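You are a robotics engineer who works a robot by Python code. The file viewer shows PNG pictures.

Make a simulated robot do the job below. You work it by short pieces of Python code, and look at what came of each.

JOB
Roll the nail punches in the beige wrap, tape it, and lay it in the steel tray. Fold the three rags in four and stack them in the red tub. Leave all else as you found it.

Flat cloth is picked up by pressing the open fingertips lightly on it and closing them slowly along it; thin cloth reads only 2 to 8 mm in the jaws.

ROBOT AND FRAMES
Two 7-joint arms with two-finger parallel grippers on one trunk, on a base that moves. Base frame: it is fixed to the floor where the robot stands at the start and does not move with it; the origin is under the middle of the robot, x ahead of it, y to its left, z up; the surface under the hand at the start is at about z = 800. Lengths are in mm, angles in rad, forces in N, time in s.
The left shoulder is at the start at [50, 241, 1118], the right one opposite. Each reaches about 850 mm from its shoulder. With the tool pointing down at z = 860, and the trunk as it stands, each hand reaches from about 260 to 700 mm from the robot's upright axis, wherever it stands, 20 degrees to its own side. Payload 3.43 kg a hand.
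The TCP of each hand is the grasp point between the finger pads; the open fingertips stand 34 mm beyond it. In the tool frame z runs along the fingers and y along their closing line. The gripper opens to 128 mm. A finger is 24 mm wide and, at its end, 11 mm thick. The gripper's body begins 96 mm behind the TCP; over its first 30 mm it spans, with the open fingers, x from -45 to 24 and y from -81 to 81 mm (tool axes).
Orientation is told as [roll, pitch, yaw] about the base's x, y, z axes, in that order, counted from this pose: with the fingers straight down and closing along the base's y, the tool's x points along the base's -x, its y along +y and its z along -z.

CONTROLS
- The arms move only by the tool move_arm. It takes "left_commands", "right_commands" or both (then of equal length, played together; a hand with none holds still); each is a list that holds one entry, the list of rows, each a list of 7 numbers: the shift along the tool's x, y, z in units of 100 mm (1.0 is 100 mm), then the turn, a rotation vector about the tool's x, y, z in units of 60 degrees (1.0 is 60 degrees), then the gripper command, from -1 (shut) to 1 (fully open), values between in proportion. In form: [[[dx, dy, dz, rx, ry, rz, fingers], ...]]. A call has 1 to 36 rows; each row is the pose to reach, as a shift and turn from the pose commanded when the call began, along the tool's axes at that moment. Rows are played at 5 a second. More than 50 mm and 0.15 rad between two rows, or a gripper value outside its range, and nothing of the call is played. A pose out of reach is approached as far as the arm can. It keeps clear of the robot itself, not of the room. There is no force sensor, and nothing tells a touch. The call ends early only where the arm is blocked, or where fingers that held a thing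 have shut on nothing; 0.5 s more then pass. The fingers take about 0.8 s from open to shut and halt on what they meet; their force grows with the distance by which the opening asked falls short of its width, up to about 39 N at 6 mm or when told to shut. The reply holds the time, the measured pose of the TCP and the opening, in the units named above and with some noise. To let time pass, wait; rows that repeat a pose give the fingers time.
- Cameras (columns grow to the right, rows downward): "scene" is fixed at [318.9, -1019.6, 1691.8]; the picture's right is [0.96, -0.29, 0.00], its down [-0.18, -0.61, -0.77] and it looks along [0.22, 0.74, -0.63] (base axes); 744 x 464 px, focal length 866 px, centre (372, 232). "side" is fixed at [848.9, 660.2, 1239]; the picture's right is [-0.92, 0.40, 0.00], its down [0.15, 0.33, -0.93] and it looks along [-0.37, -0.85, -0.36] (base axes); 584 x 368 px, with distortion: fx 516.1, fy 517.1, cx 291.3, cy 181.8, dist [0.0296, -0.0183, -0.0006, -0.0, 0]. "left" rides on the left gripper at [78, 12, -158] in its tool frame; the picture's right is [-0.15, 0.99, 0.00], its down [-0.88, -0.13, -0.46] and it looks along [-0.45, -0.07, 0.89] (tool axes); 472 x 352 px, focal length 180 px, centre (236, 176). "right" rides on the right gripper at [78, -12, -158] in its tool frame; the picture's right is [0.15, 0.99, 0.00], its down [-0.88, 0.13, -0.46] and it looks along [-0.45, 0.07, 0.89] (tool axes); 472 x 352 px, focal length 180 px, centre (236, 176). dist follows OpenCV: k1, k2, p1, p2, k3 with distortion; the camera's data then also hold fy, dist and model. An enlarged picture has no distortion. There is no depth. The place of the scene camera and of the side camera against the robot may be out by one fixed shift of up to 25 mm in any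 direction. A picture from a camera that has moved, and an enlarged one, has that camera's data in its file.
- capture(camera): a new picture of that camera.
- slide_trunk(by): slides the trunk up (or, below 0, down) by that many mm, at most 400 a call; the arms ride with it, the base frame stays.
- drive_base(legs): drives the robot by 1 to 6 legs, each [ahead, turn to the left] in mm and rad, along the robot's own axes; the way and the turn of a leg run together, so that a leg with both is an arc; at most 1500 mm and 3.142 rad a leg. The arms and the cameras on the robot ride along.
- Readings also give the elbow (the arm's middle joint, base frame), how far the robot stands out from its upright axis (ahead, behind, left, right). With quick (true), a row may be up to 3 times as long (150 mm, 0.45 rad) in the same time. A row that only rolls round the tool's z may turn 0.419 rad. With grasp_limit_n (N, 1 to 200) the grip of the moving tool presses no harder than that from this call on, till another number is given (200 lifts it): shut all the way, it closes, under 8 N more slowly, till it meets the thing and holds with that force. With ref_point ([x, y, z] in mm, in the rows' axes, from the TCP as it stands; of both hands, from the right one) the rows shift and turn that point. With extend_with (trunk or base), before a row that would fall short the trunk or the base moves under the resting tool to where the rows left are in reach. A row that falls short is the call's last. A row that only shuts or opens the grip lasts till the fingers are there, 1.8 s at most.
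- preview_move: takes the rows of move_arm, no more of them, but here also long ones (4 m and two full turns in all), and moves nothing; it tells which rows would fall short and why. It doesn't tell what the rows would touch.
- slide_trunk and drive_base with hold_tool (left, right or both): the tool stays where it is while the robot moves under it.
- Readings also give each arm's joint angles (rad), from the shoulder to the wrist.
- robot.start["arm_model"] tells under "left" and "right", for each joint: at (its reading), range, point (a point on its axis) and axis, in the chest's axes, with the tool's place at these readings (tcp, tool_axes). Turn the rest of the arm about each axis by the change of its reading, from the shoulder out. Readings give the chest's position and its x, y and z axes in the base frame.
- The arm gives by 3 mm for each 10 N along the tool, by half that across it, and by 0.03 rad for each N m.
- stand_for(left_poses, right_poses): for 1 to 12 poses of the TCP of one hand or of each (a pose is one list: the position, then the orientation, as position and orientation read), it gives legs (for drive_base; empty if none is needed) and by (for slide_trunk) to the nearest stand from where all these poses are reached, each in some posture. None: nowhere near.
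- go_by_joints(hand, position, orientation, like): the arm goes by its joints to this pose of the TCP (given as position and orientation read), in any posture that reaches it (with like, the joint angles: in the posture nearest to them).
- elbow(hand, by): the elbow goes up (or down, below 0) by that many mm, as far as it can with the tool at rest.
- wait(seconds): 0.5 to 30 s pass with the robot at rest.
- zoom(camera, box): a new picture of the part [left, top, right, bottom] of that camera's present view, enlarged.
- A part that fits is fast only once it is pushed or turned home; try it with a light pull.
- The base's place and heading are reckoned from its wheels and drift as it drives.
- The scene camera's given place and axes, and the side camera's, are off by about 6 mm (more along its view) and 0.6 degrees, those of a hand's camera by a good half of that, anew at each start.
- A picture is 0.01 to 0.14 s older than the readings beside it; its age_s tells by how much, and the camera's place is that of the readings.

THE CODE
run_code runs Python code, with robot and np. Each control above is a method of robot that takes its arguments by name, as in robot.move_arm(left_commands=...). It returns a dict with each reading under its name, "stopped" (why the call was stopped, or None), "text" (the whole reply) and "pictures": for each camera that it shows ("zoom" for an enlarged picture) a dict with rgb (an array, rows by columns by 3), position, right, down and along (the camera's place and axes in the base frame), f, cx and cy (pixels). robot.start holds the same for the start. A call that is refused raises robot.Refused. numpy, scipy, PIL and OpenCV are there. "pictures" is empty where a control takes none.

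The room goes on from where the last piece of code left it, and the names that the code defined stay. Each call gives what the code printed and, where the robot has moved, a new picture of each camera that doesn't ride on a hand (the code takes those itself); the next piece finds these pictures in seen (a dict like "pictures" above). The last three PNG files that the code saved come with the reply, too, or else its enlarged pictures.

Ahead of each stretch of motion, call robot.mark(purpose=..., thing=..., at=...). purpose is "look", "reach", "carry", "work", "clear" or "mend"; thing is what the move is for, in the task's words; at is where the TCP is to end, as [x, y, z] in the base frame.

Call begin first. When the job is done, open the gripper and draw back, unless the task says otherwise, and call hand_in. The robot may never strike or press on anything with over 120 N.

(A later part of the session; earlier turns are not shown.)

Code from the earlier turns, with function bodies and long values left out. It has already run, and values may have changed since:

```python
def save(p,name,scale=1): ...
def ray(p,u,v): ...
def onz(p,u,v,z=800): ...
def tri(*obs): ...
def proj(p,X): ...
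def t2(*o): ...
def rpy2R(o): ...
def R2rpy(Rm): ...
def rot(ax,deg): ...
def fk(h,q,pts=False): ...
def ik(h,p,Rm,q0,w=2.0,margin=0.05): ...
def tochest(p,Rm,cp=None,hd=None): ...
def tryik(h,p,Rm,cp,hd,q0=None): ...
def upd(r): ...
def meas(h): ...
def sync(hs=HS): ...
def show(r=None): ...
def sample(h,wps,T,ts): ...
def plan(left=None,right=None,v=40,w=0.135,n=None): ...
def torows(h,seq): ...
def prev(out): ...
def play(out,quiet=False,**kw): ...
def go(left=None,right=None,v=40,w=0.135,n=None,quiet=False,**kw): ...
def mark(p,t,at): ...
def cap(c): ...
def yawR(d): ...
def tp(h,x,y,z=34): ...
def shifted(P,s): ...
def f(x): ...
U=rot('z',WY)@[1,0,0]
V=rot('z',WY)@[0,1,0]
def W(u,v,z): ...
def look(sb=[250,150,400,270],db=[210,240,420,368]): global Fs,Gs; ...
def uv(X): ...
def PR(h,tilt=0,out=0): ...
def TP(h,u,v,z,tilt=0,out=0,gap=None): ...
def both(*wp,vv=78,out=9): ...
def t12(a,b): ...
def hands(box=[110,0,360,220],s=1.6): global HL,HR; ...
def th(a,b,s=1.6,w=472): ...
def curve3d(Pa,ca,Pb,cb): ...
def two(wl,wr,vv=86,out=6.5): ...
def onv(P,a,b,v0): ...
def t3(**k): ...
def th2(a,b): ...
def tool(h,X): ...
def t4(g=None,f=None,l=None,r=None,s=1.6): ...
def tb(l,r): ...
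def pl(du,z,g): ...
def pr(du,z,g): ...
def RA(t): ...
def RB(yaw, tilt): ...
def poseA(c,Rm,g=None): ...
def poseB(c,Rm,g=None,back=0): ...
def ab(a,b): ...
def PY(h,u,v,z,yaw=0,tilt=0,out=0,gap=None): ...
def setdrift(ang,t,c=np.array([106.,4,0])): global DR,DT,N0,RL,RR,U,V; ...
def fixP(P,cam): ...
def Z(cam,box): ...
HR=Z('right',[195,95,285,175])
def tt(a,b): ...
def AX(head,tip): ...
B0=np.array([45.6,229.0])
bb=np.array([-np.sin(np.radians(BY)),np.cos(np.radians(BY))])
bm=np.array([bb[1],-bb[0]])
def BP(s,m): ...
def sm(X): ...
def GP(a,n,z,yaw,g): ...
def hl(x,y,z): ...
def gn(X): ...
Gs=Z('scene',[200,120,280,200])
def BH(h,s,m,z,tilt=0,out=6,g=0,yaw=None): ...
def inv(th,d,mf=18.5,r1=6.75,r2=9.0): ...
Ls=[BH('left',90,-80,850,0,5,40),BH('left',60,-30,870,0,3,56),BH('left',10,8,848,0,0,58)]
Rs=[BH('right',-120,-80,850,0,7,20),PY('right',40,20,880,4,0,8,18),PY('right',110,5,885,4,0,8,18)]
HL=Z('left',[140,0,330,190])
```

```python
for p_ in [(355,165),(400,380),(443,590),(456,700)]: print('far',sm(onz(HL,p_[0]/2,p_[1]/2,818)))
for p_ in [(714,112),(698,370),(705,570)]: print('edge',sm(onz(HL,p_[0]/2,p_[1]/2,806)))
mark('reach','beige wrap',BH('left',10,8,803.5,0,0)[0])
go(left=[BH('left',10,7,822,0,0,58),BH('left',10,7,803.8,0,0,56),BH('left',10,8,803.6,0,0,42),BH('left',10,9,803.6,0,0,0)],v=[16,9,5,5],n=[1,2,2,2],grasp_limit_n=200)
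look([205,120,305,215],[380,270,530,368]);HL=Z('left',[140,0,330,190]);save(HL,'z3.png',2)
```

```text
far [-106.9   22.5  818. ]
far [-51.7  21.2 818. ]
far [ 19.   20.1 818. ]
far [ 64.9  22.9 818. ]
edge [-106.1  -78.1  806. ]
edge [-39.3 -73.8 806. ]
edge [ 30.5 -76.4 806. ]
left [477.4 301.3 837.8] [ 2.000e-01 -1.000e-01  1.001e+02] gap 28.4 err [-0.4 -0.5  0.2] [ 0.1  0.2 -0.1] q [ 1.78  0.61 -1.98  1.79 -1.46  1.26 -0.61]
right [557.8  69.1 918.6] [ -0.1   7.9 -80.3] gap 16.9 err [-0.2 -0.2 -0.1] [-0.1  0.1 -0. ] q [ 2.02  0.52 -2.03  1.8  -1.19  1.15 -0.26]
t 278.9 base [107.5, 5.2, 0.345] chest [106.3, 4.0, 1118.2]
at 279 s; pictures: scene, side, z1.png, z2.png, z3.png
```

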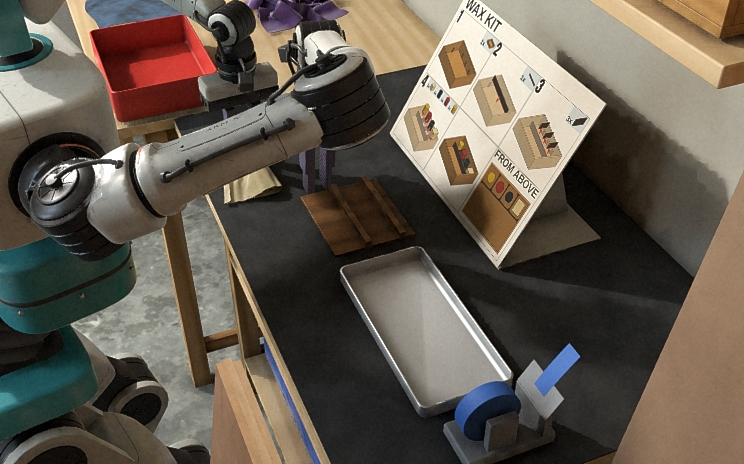

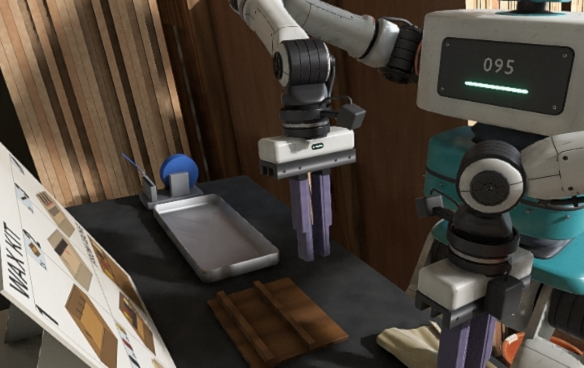

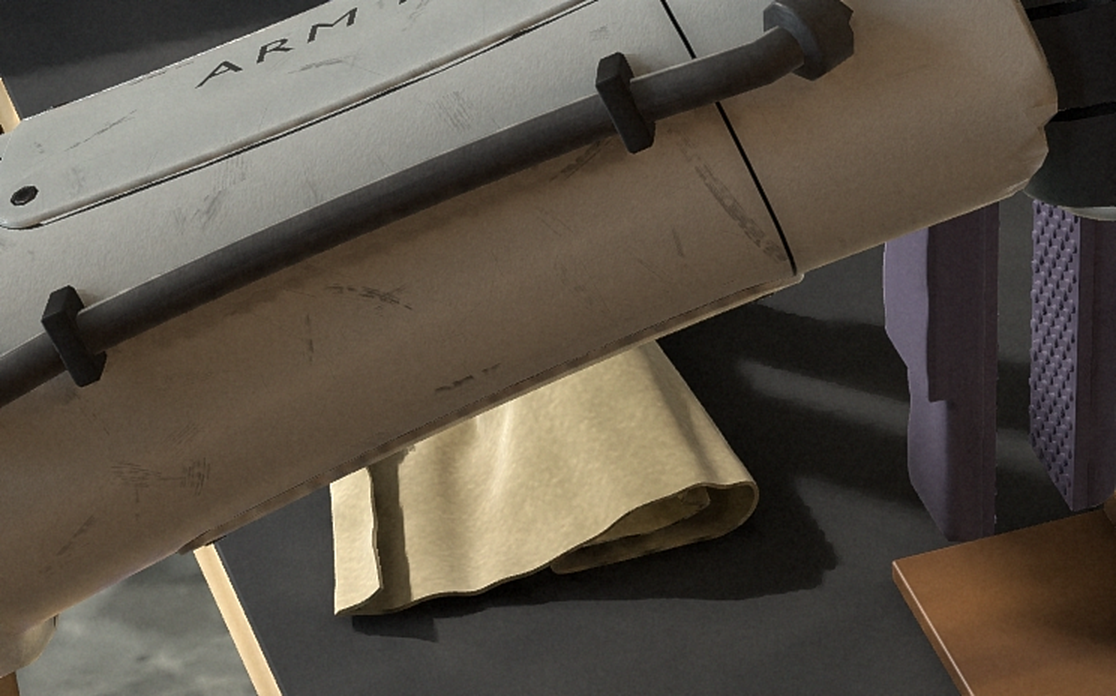

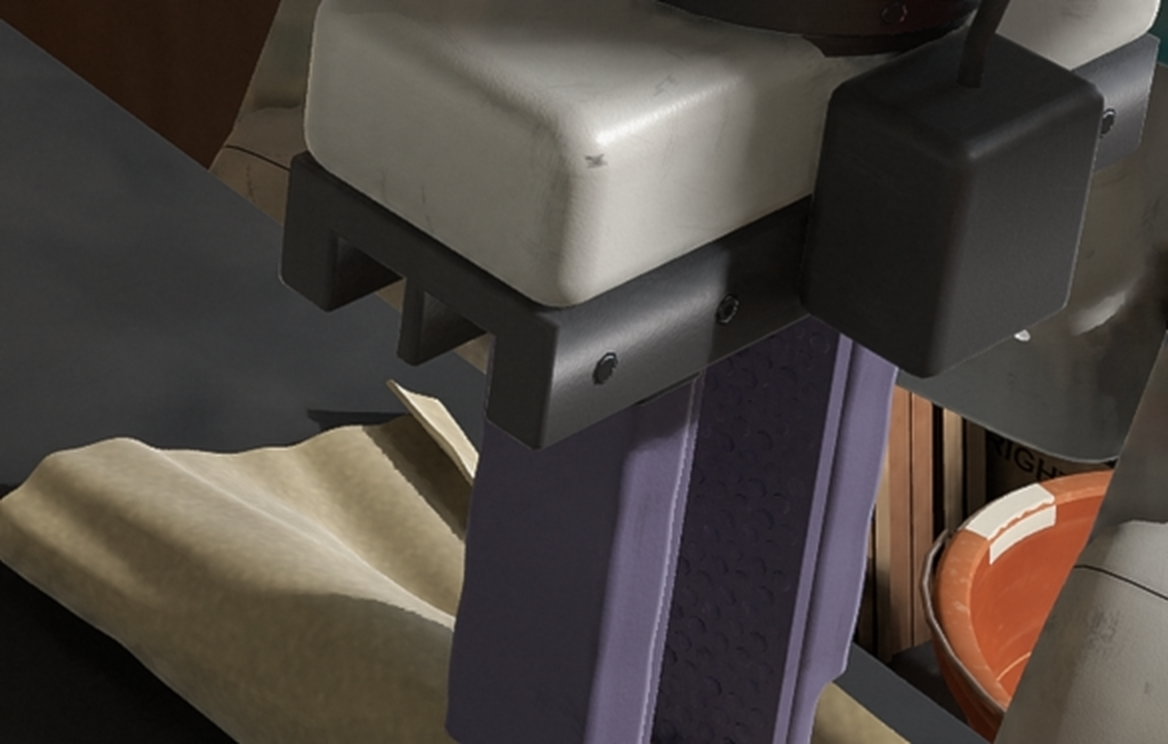

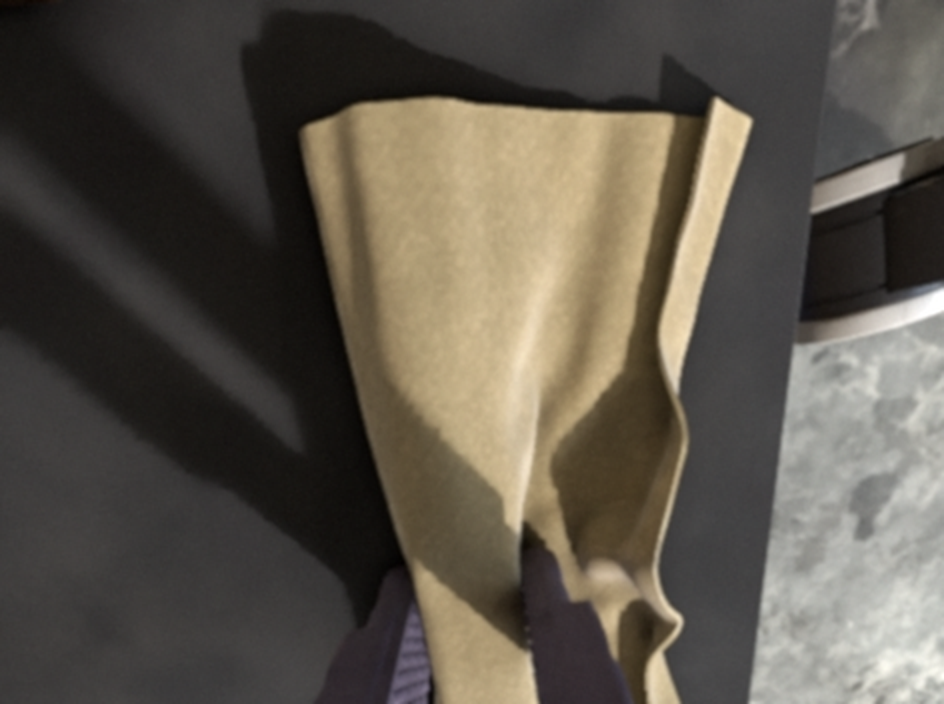

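```python
Ls=[BH('left',10,10,830,0,0,0),BH('left',12,50,880,0,0,0),BH('left',14,140,878,0,0,0)]
mark('work','beige wrap',BH('left',14,62,805,0,0)[0])
go(left=Ls,v=[14,22,22])
look([240,80,380,200],[250,250,450,368]);HL=Z('left',[140,0,330,190]);HR=Z('right',[130,0,330,150]);save(np.hstack([HL['rgb'],HR['rgb']]),'z3.png',1.6)
```

```text
left [605.8 328.5 911.4] [  0.   -0.1 100. ] gap 28.1 err [-0.2 -0.5 -0.6] [ 0.1  0.  -0.3] q [ 1.78  0.33 -1.87  1.1  -1.29  1.46 -1.01]
right [558.   69.3 918.4] [ -0.1   7.8 -80.3] gap 16.9 err [ 0.   0.  -0.3] [-0.2  0.1 -0. ] q [ 2.02  0.52 -2.03  1.8  -1.19  1.15 -0.26]
t 281.4 base [107.5, 5.2, 0.345] chest [106.5, 4.1, 1118.8]
at 282 s; pictures: scene, side, z1.png, z2.png, z3.png
```

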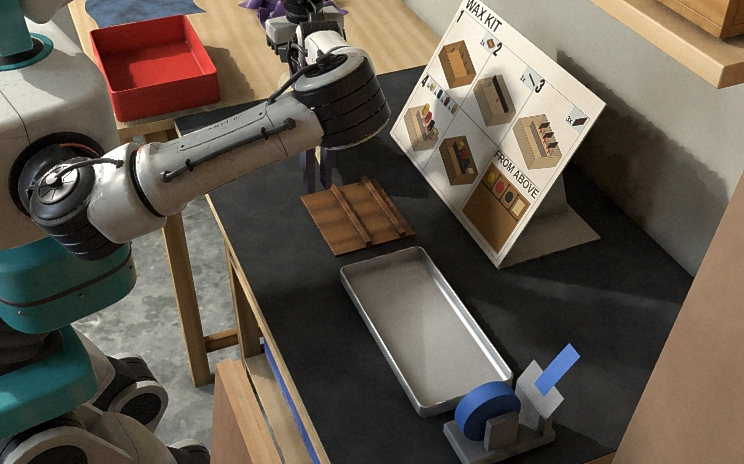

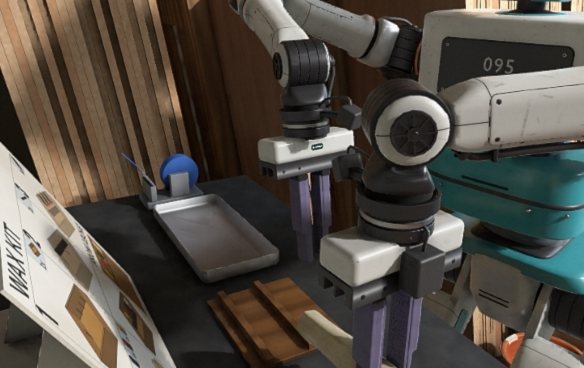

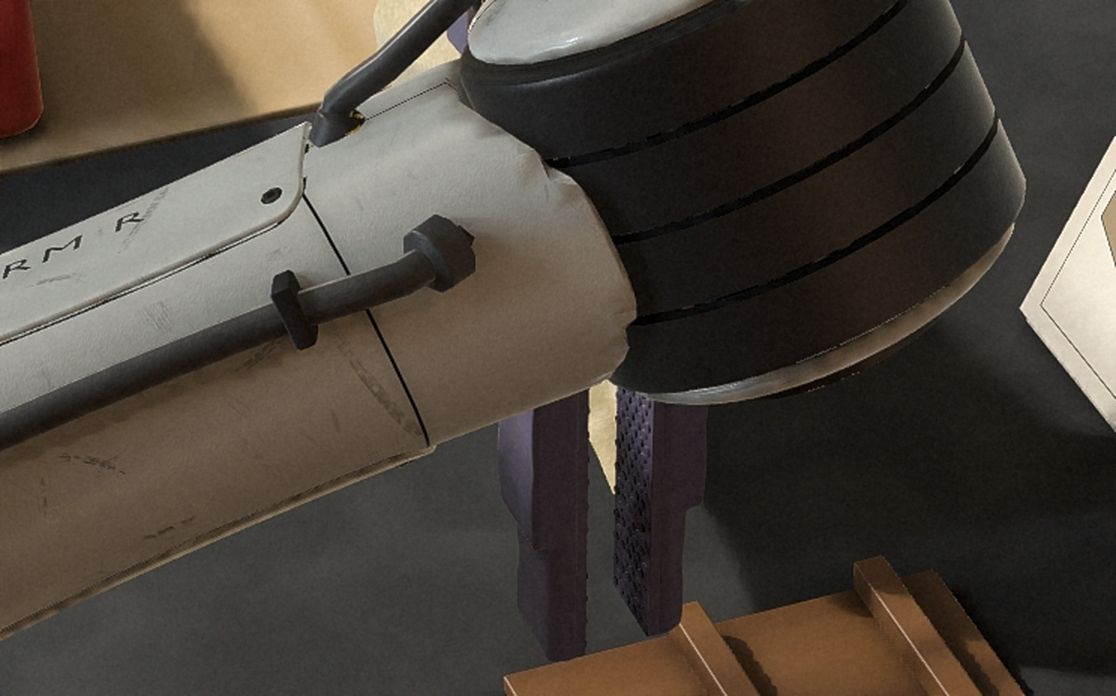

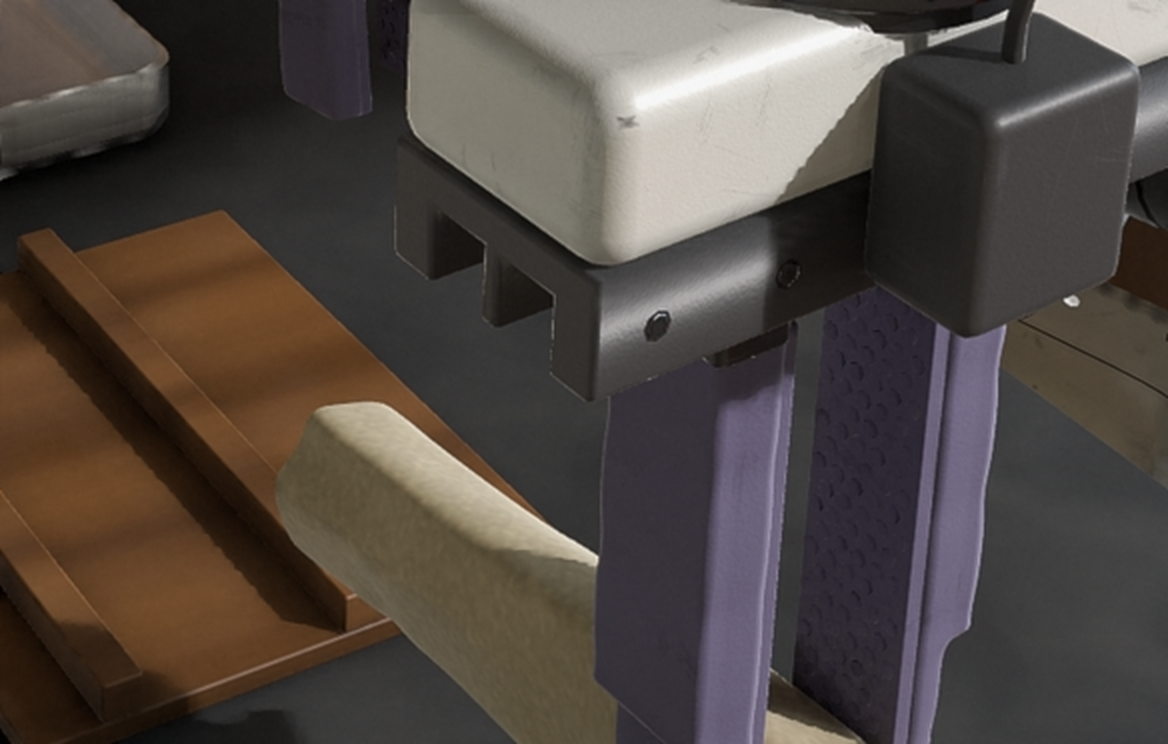

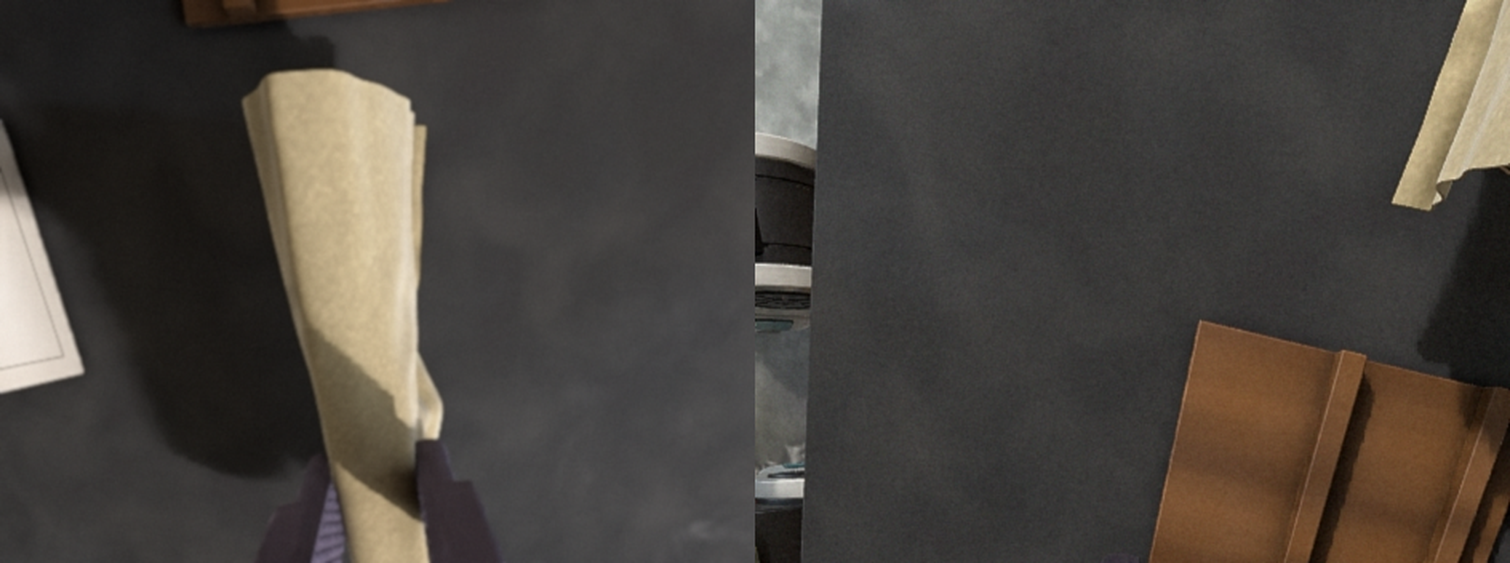

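```python
HR=Z('right',[260,0,420,120]);save(HR,'z3.png',2)
X,e=tri((HL,426/1.6,126/1.6),(Z('right',[130,0,330,150]),1392/1.6-472,203/1.6));print(sm(X),e)
```

```text
[-100.2  106.1  834.3] [0.9, 0.9]
at 283 s; pictures: z3.png
```

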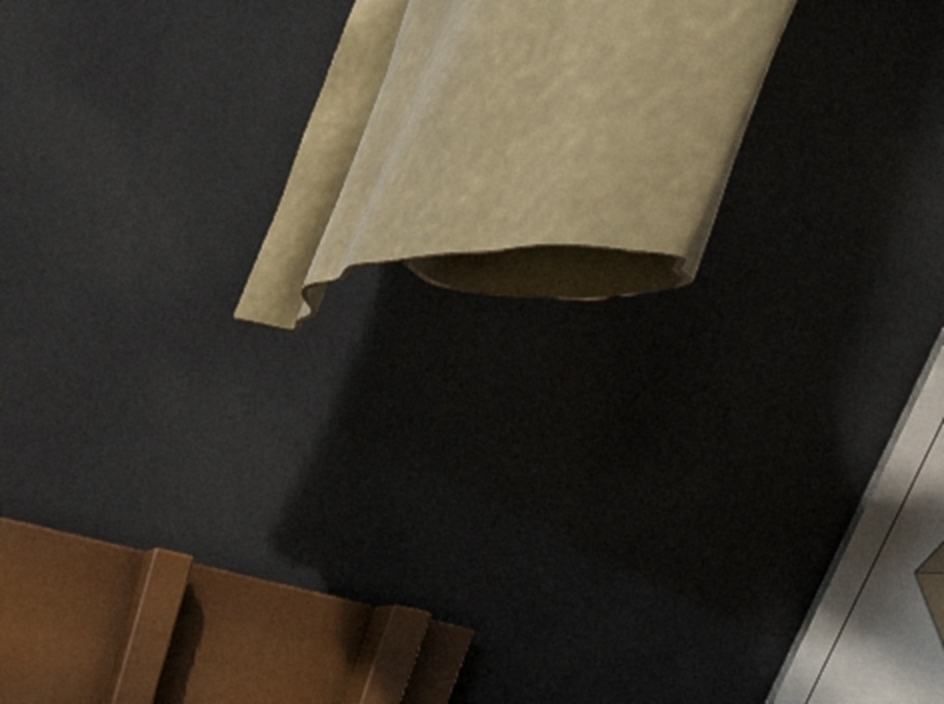

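```python
Ls=[BH('left',14,146,860,0,0,0),BH('left',14,132,846,0,0,0),BH('left',14,102,820,0,0,0),BH('left',14,82,808,0,0,0),BH('left',14,68,805.0,0,0,0)]
go(left=Ls,v=[12,12,14,11,7])
look([230,100,350,210],[280,270,430,368]);HL=Z('left',[140,0,330,190]);HR=Z('right',[200,0,360,120]);save(np.hstack([HL['rgb'],HR['rgb']]),'z3.png',1.6)
```

```text
left [539.3 316.5 844.8] [-6.000e-01  1.000e-01  1.002e+02] gap 28.1 err [4.2 0.2 5.8] [-0.  -0.6 -0. ] q [ 1.75  0.5  -1.95  1.51 -1.4   1.28 -0.78]
right [558.3  69.1 918. ] [ -0.1   7.9 -80.3] gap 16.9 err [ 0.3 -0.2 -0.7] [-0.1  0.1  0. ] q [ 2.02  0.52 -2.02  1.8  -1.19  1.15 -0.27]
t 286.1 base [107.5, 5.2, 0.345] chest [106.5, 3.8, 1117.6]
at 286 s; pictures: scene, side, z1.png, z2.png, z3.png
```

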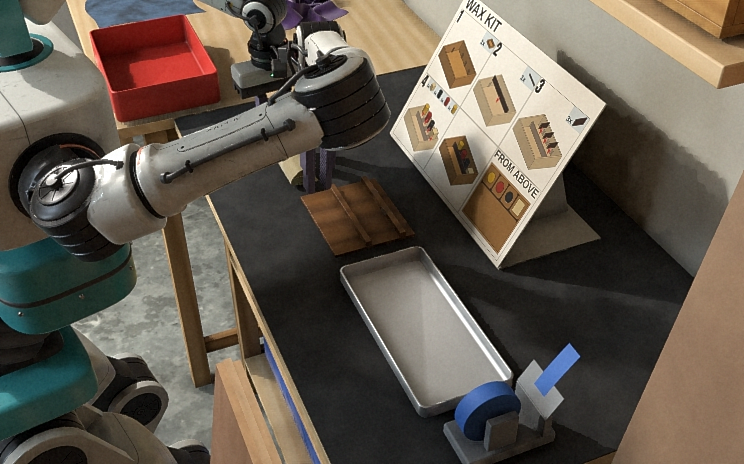

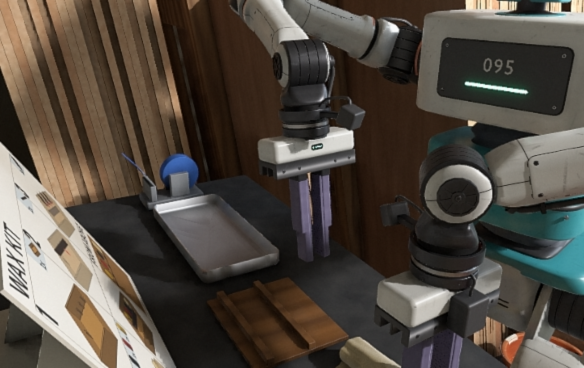

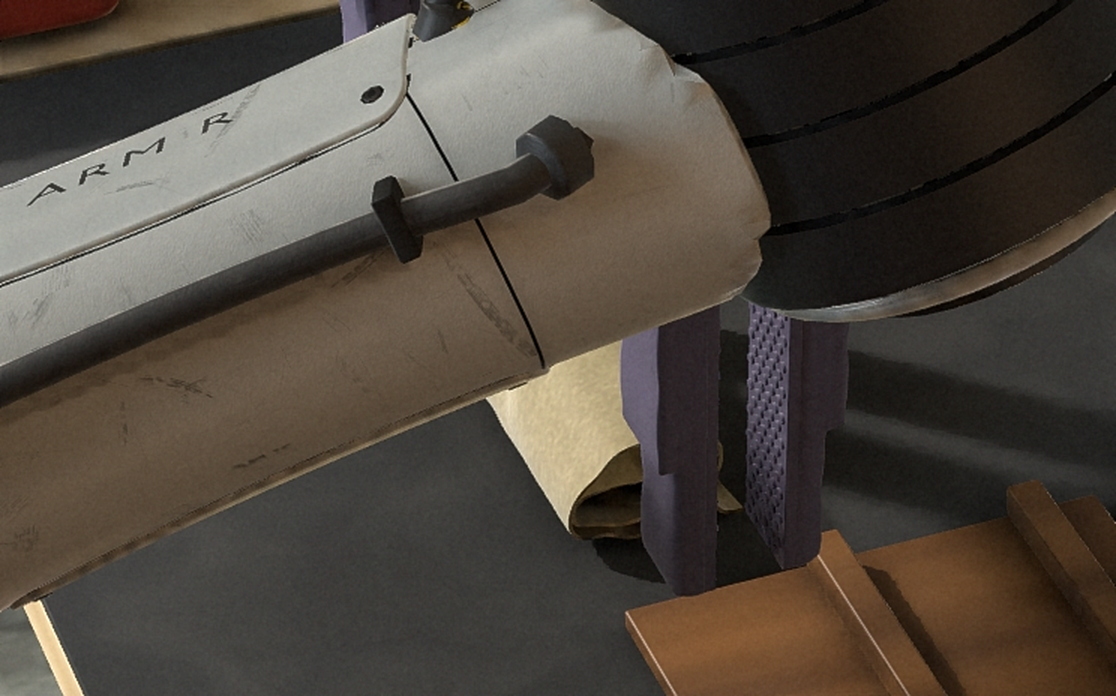

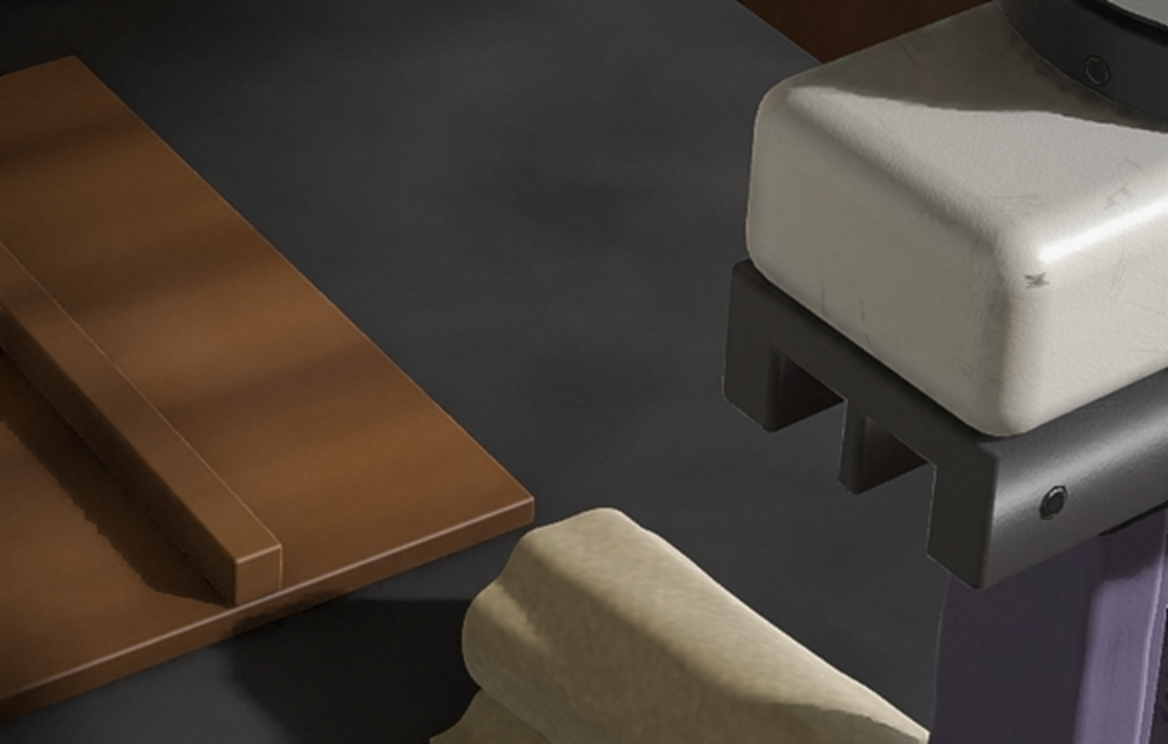

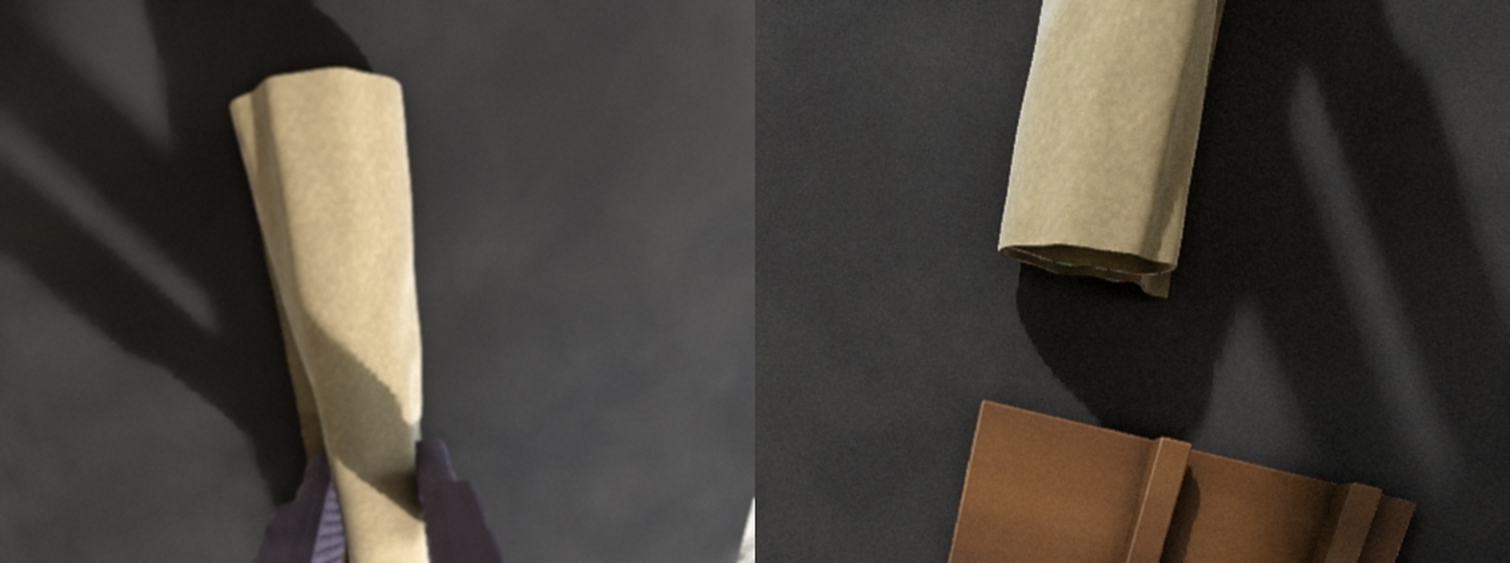

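```python
Gs=Z('scene',[275,150,325,200]);save(Gs,'z1.png',1.5)
Fs=Z('side',[325,325,415,368]);save(Fs,'z2.png',2)
HL=Z('left',[185,60,285,190]);HR=Z('right',[240,20,320,80]);save(np.hstack([HL['rgb'],HR['rgb']]),'z3.png',1.6)
print(HL['rgb'].shape)
```

```text
(352, 472, 3)
at 286 s; pictures: z1.png, z2.png, z3.png
```

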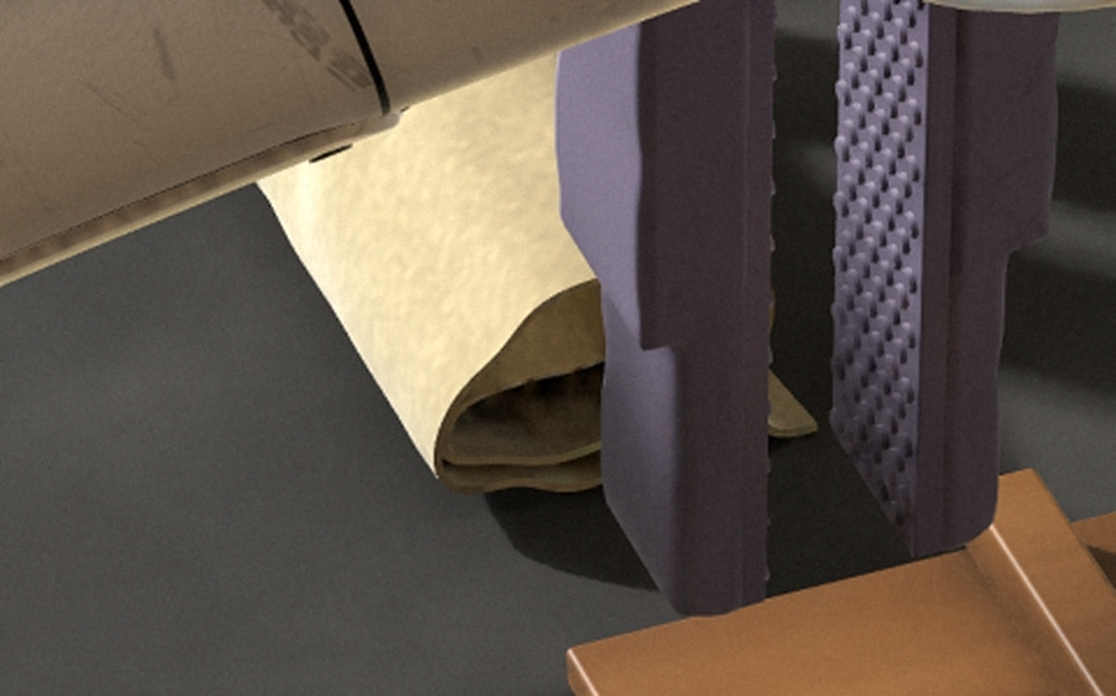

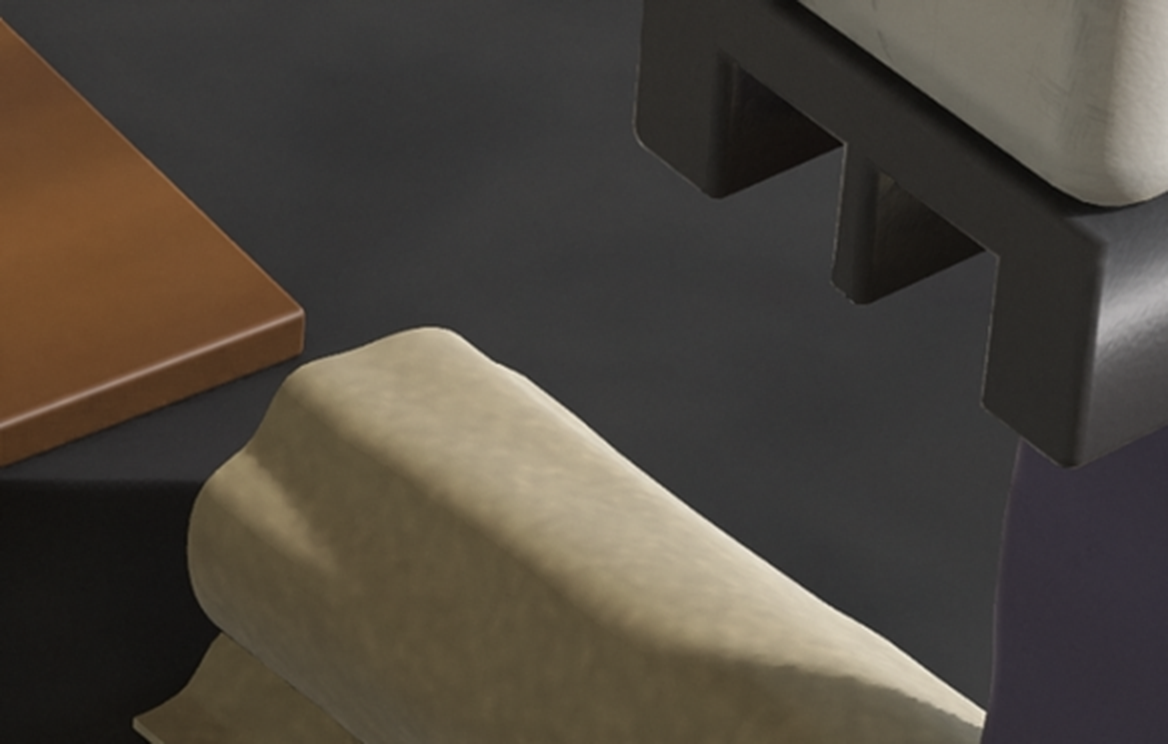

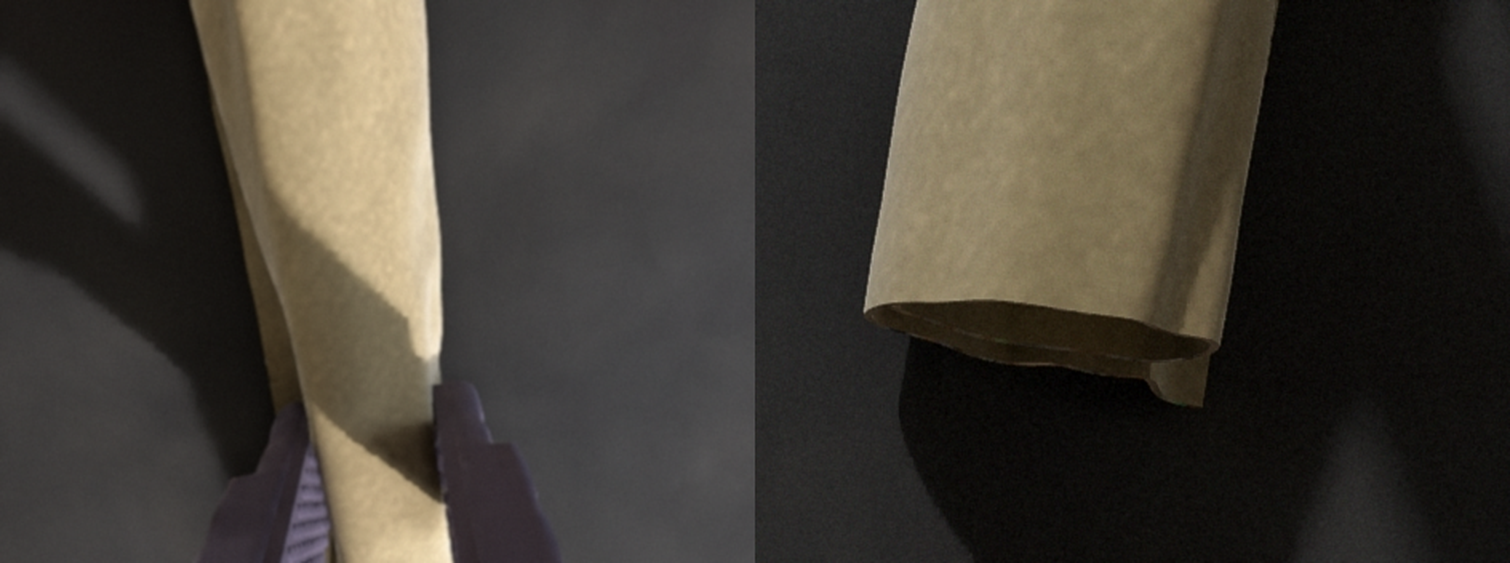

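```python
def onm(P,a,b,m0):
    o,d=ray(P,a,b);n=bm[0]*U+bm[1]*V;o_m=(uv(o)[:2]-B0)@bm
    return sm(o+(m0-o_m)/(d@n)*d)
def ons(P,a,b,s0):
    o,d=ray(P,a,b);n=bb[0]*U+bb[1]*V;o_s=(uv(o)[:2]-B0)@bb
    return sm(o+(s0-o_s)/(d@n)*d)
print('hand',sm(tp('left',0,0)))
for p_ in [(440,327),(520,375),(660,490),(830,610),(985,715)]: print(onm(Fs,p_[0]/2,p_[1]/2,64),onm(Fs,p_[0]/2,p_[1]/2,58))
for p_ in [(440,327),(295,370),(245,450),(190,520),(215,625),(134,722),(500,365)]: print('endF',ons(Fs,p_[0]/2,p_[1]/2,-104))
for p_ in [(438,470),(470,385),(530,315),(595,280),(600,365),(460,410),(450,462),(600,447),(600,487),(817,432),(775,320)]: print('endS',ons(Gs,p_[0]/1.5,p_[1]/1.5,-106))
for p_ in [(275,405),(250,280),(220,130)]: print('tailedge',sm(onz(HL,p_[0]/1.6,p_[1]/1.6,802)))
print(sm(onz(HR,1203/1.6-472,406/1.6,802)))
```

```text
hand [ 13.5  72.5 810.8]
[-104.6   64.1  831.2] [-111.1   58.1  824.3]
[-92.8  64.  833.1] [-99.3  58.1 826.3]
[-73.   64.1 833. ] [-79.   58.1 826.2]
[-50.2  64.1 835. ] [-55.8  58.1 828.3]
[-30.5  64.  837.2] [-36.   58.1 830.5]
endF [-104.    64.5  831.7]
endF [-104.    82.9  834.5]
endF [-104.    88.7  827.7]
endF [-104.    95.2  822.4]
endF [-104.    91.5  808.2]
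endF [-104.1  101.1  801.1]
endF [-104.    56.3  823.7]
endS [-106.    46.9  810.2]
endS [-106.    52.   821.8]
endS [-106.    60.7  829.8]
endS [-106.    69.6  832.3]
endS [-106.    69.6  819.2]
endS [-106.    50.4  818.4]
endS [-105.9   48.6  810.9]
endS [-106.    68.9  806.7]
endS [-106.    68.6  800.5]
endS [-106.    98.6  799.4]
endS [-106.    93.7  818.6]
tailedge [  4.7  99.  802. ]
tailedge [-29.   98.3 802. ]
tailedge [-63.6  97.6 802. ]
[-103.9  102.7  802. ]
at 286 s; pictures: none, as the robot has not moved
```

```python
Ls=[BH('left',14,71.5,809.5,0,0,0),BH('left',14,66,809.5,0,0,42),BH('left',14,57.5,814,0,0,60),BH('left',14,52,818,0,0,60),BH('left',14,43,821,0,0,60),BH('left',14,33,822,0,0,60),BH('left',14,27,822,0,0,60)]
go(left=Ls,v=[6,6,9,6,6,6,6],n=[1,2,2,1,1,1,1],grasp_limit_n=200)
Gs=Z('scene',[250,135,330,205]);save(Gs,'z1.png',1.5)
Fs=Z('side',[325,305,455,368]);save(Fs,'z2.png',2)
HL=Z('left',[140,0,330,190]);HR=Z('right',[200,0,360,120]);save(np.hstack([HL['rgb'],HR['rgb']]),'z3.png',1.6)
```

```text
left [496.4 309.  858.2] [-8.000e-01  1.000e-01  1.001e+02] gap 60.8 err [1.6 0.  2.2] [ 0.  -0.8 -0.1] q [ 1.8   0.6  -1.96  1.73 -1.42  1.29 -0.67]
right [558.2  69.1 918.3] [ -0.1   7.9 -80.3] gap 16.9 err [ 0.2 -0.2 -0.4] [-0.1  0.1  0. ] q [ 2.02  0.52 -2.02  1.8  -1.19  1.15 -0.27]
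t 289.0 base [107.5, 5.2, 0.345] chest [106.3, 3.8, 1117.7]
at 289 s; pictures: scene, side, z1.png, z2.png, z3.png
```

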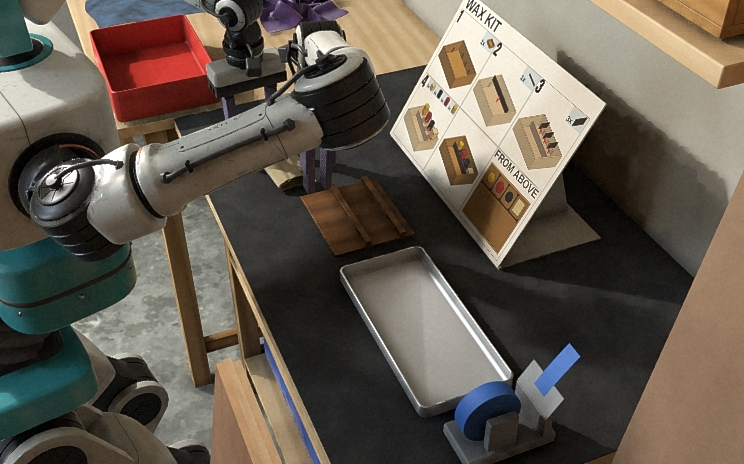

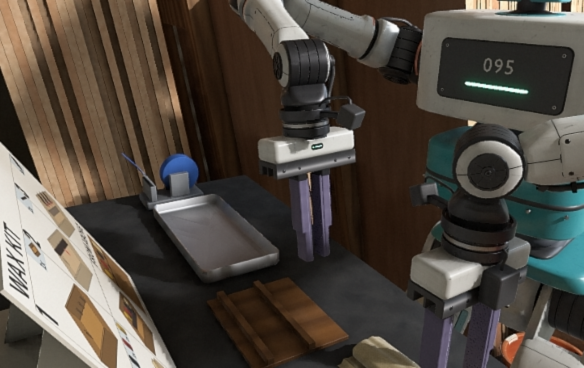

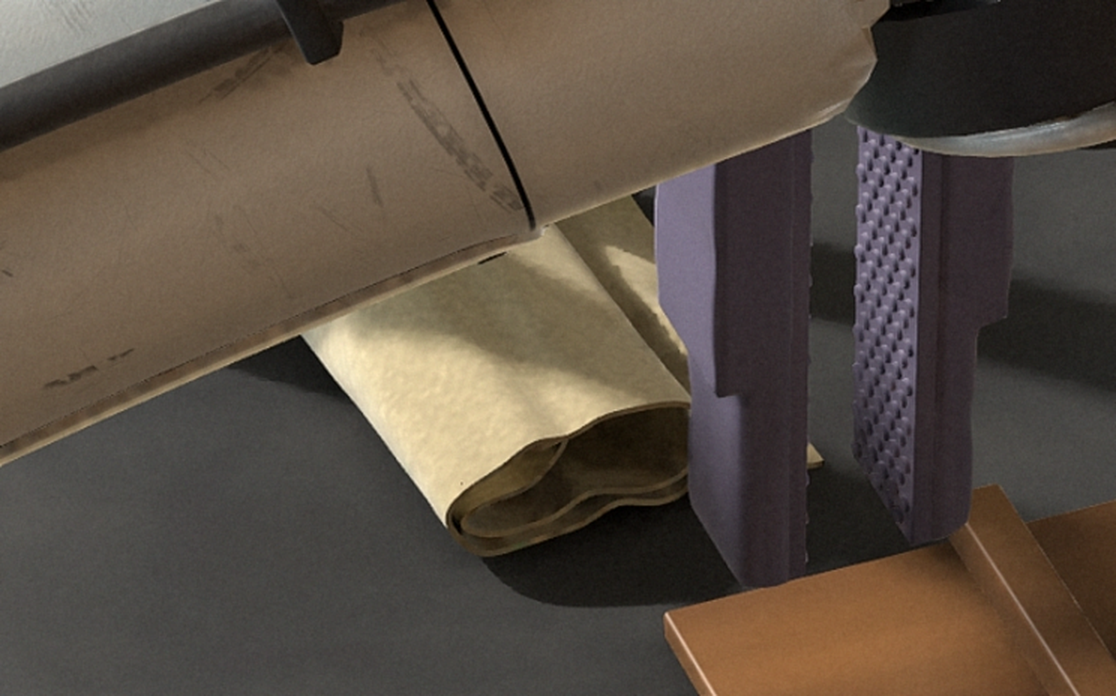

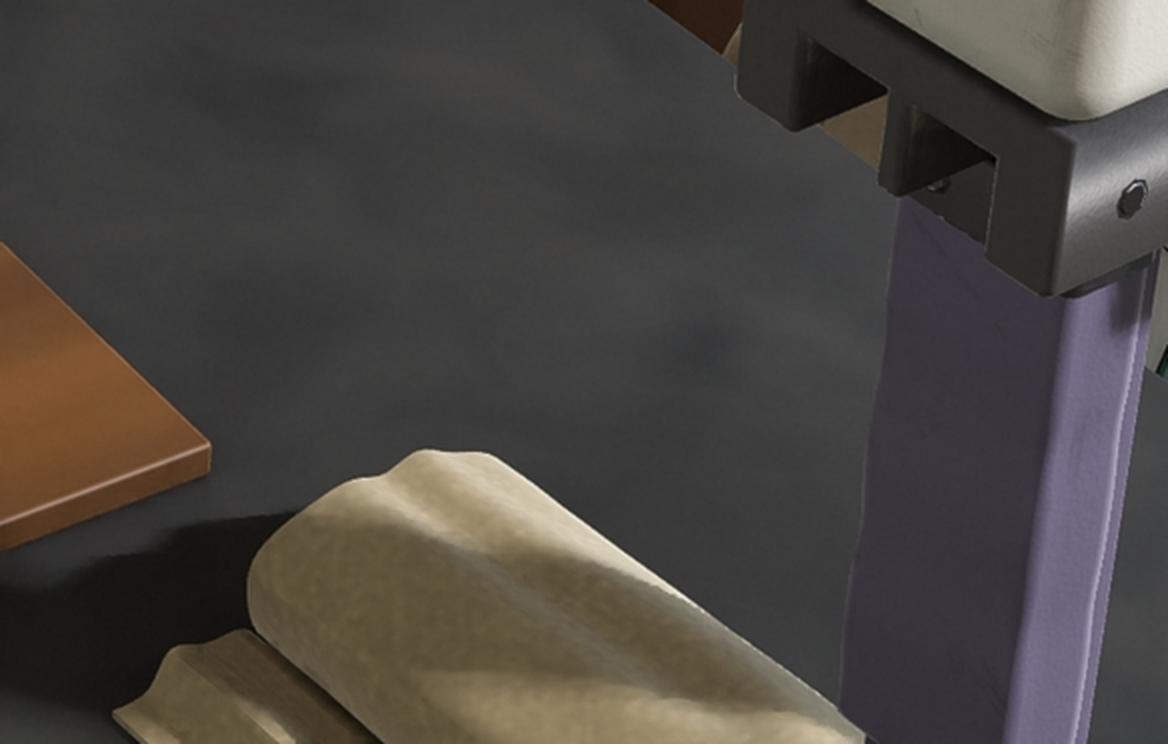

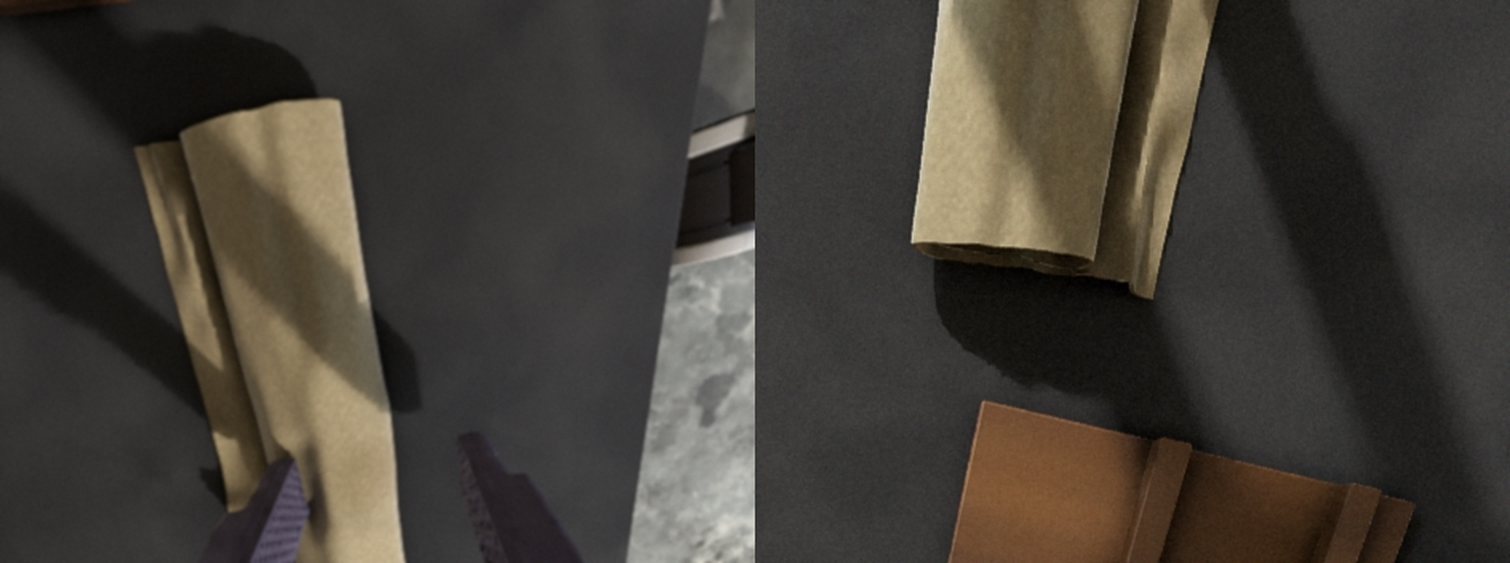

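```python
print('hand',sm(tp('left',0,0)))
for n_,ps,z in [('far',[(180,135),(215,270),(262,430)],814),('near',[(340,100),(368,290),(392,420),(404,560)],812),('edge',[(135,148),(170,280),(205,420),(228,510)],802)]:
    print(n_,[sm(onz(HL,x/1.6,y/1.6,z)) for x,y in ps])
for n_,ps,z in [('far',[(1095,258),(1137,0)],814),('near',[(911,243),(938,0)],812),('edge',[(1153,298),(1218,0)],802)]:
    print(n_,[sm(onz(HR,x/1.6-472,y/1.6,z)) for x,y in ps])
for p_ in [(445,520),(480,553),(530,445),(565,437),(650,405),(690,410),(688,490),(620,505),(822,462)]: print('endS',ons(Gs,p_[0]/1.5,p_[1]/1.5,-106))
```

```text
hand [ 13.7  29.1 824.2]
far [array([-103.9,   74.2,  814. ]), array([-65.4,  74.4, 814. ]), array([ -7.6,  72.4, 814. ])]
near [array([-105.4,   23.2,  812. ]), array([-51.3,  23.2, 812. ]), array([ -3.7,  21.3, 812. ]), array([ 60.5,  24.8, 812. ])]
edge [array([-105.3,   93.8,  802. ]), array([-64.8,  95.4, 802. ]), array([-11.8,  98.3, 802. ]), array([ 29.6, 100.2, 802. ])]
far [array([-100.6,   77.6,  814. ]), array([-43.7,  76.9, 814. ])]
near [array([-103.8,   26.6,  812. ]), array([-50.1,  26.5, 812. ])]
edge [array([-104.7,   98.5,  802. ]), array([-34.6, 100.1, 802. ])]
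endS [-106.    23.1  810.4]
endS [-106.    29.   801.2]
endS [-106.    39.8  821.2]
endS [-106.    46.4  820.8]
endS [-105.9   62.7  822.5]
endS [-106.    70.1  819. ]
endS [-106.    68.8  802. ]
endS [-106.    55.8  802.9]
endS [-106.    94.7  799.8]
at 289 s; pictures: none, as the robot has not moved
```

```python
go(left=[BH('left',14,22,823.2,0,0,60),BH('left',14,8,823.2,0,0,60)],v=[6,7],quiet=True);print(sm(tp('left',0,0)))
Ls=[BH('left',16,6,842,0,0,56),BH('left',60,45,858,0,4,30),BH('left',96,86,838,0,6,17),BH('left',97,90,822,0,6,17)]
Rs=[PY('right',112,20,884,4,0,8,17),PY('right',125,70,868,4,0,7,17),BH('right',-92,86,840,0,7,17),BH('right',-90,87,822,0,7,17)]
mark('reach','beige wrap',BH('left',97,90,801,0,6)[0])
go(left=Ls,right=Rs,v=[18,32,32,14])
Gs=Z('scene',[240,130,330,205]);save(Gs,'z1.png',1.5)
Fs=Z('side',[325,305,455,368]);save(Fs,'z2.png',2)
hands([150,20,320,190],1.6)
```

```text
[ 13.7   9.8 826.2]
left [541.5 404.7 854.9] [  0.    5.7 100.1] gap 16.9 err [ 0.1 -0.6 -0.9] [ 0.3  0.1 -0.1] q [ 1.72  0.66 -1.9   1.36 -1.31  1.32 -1.1 ]
right [573.9 213.7 855.2] [  0.    7.  -79.9] gap 16.9 err [ 0.8  0.5 -0.5] [-0.  -0.  -0.2] q [ 1.79  0.04 -2.01  1.23 -1.16  1.14 -0.33]
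t 292.2 base [107.5, 5.2, 0.345] chest [106.4, 3.9, 1117.3]
at 292 s; pictures: scene, side, z1.png, z2.png, z3.png
```

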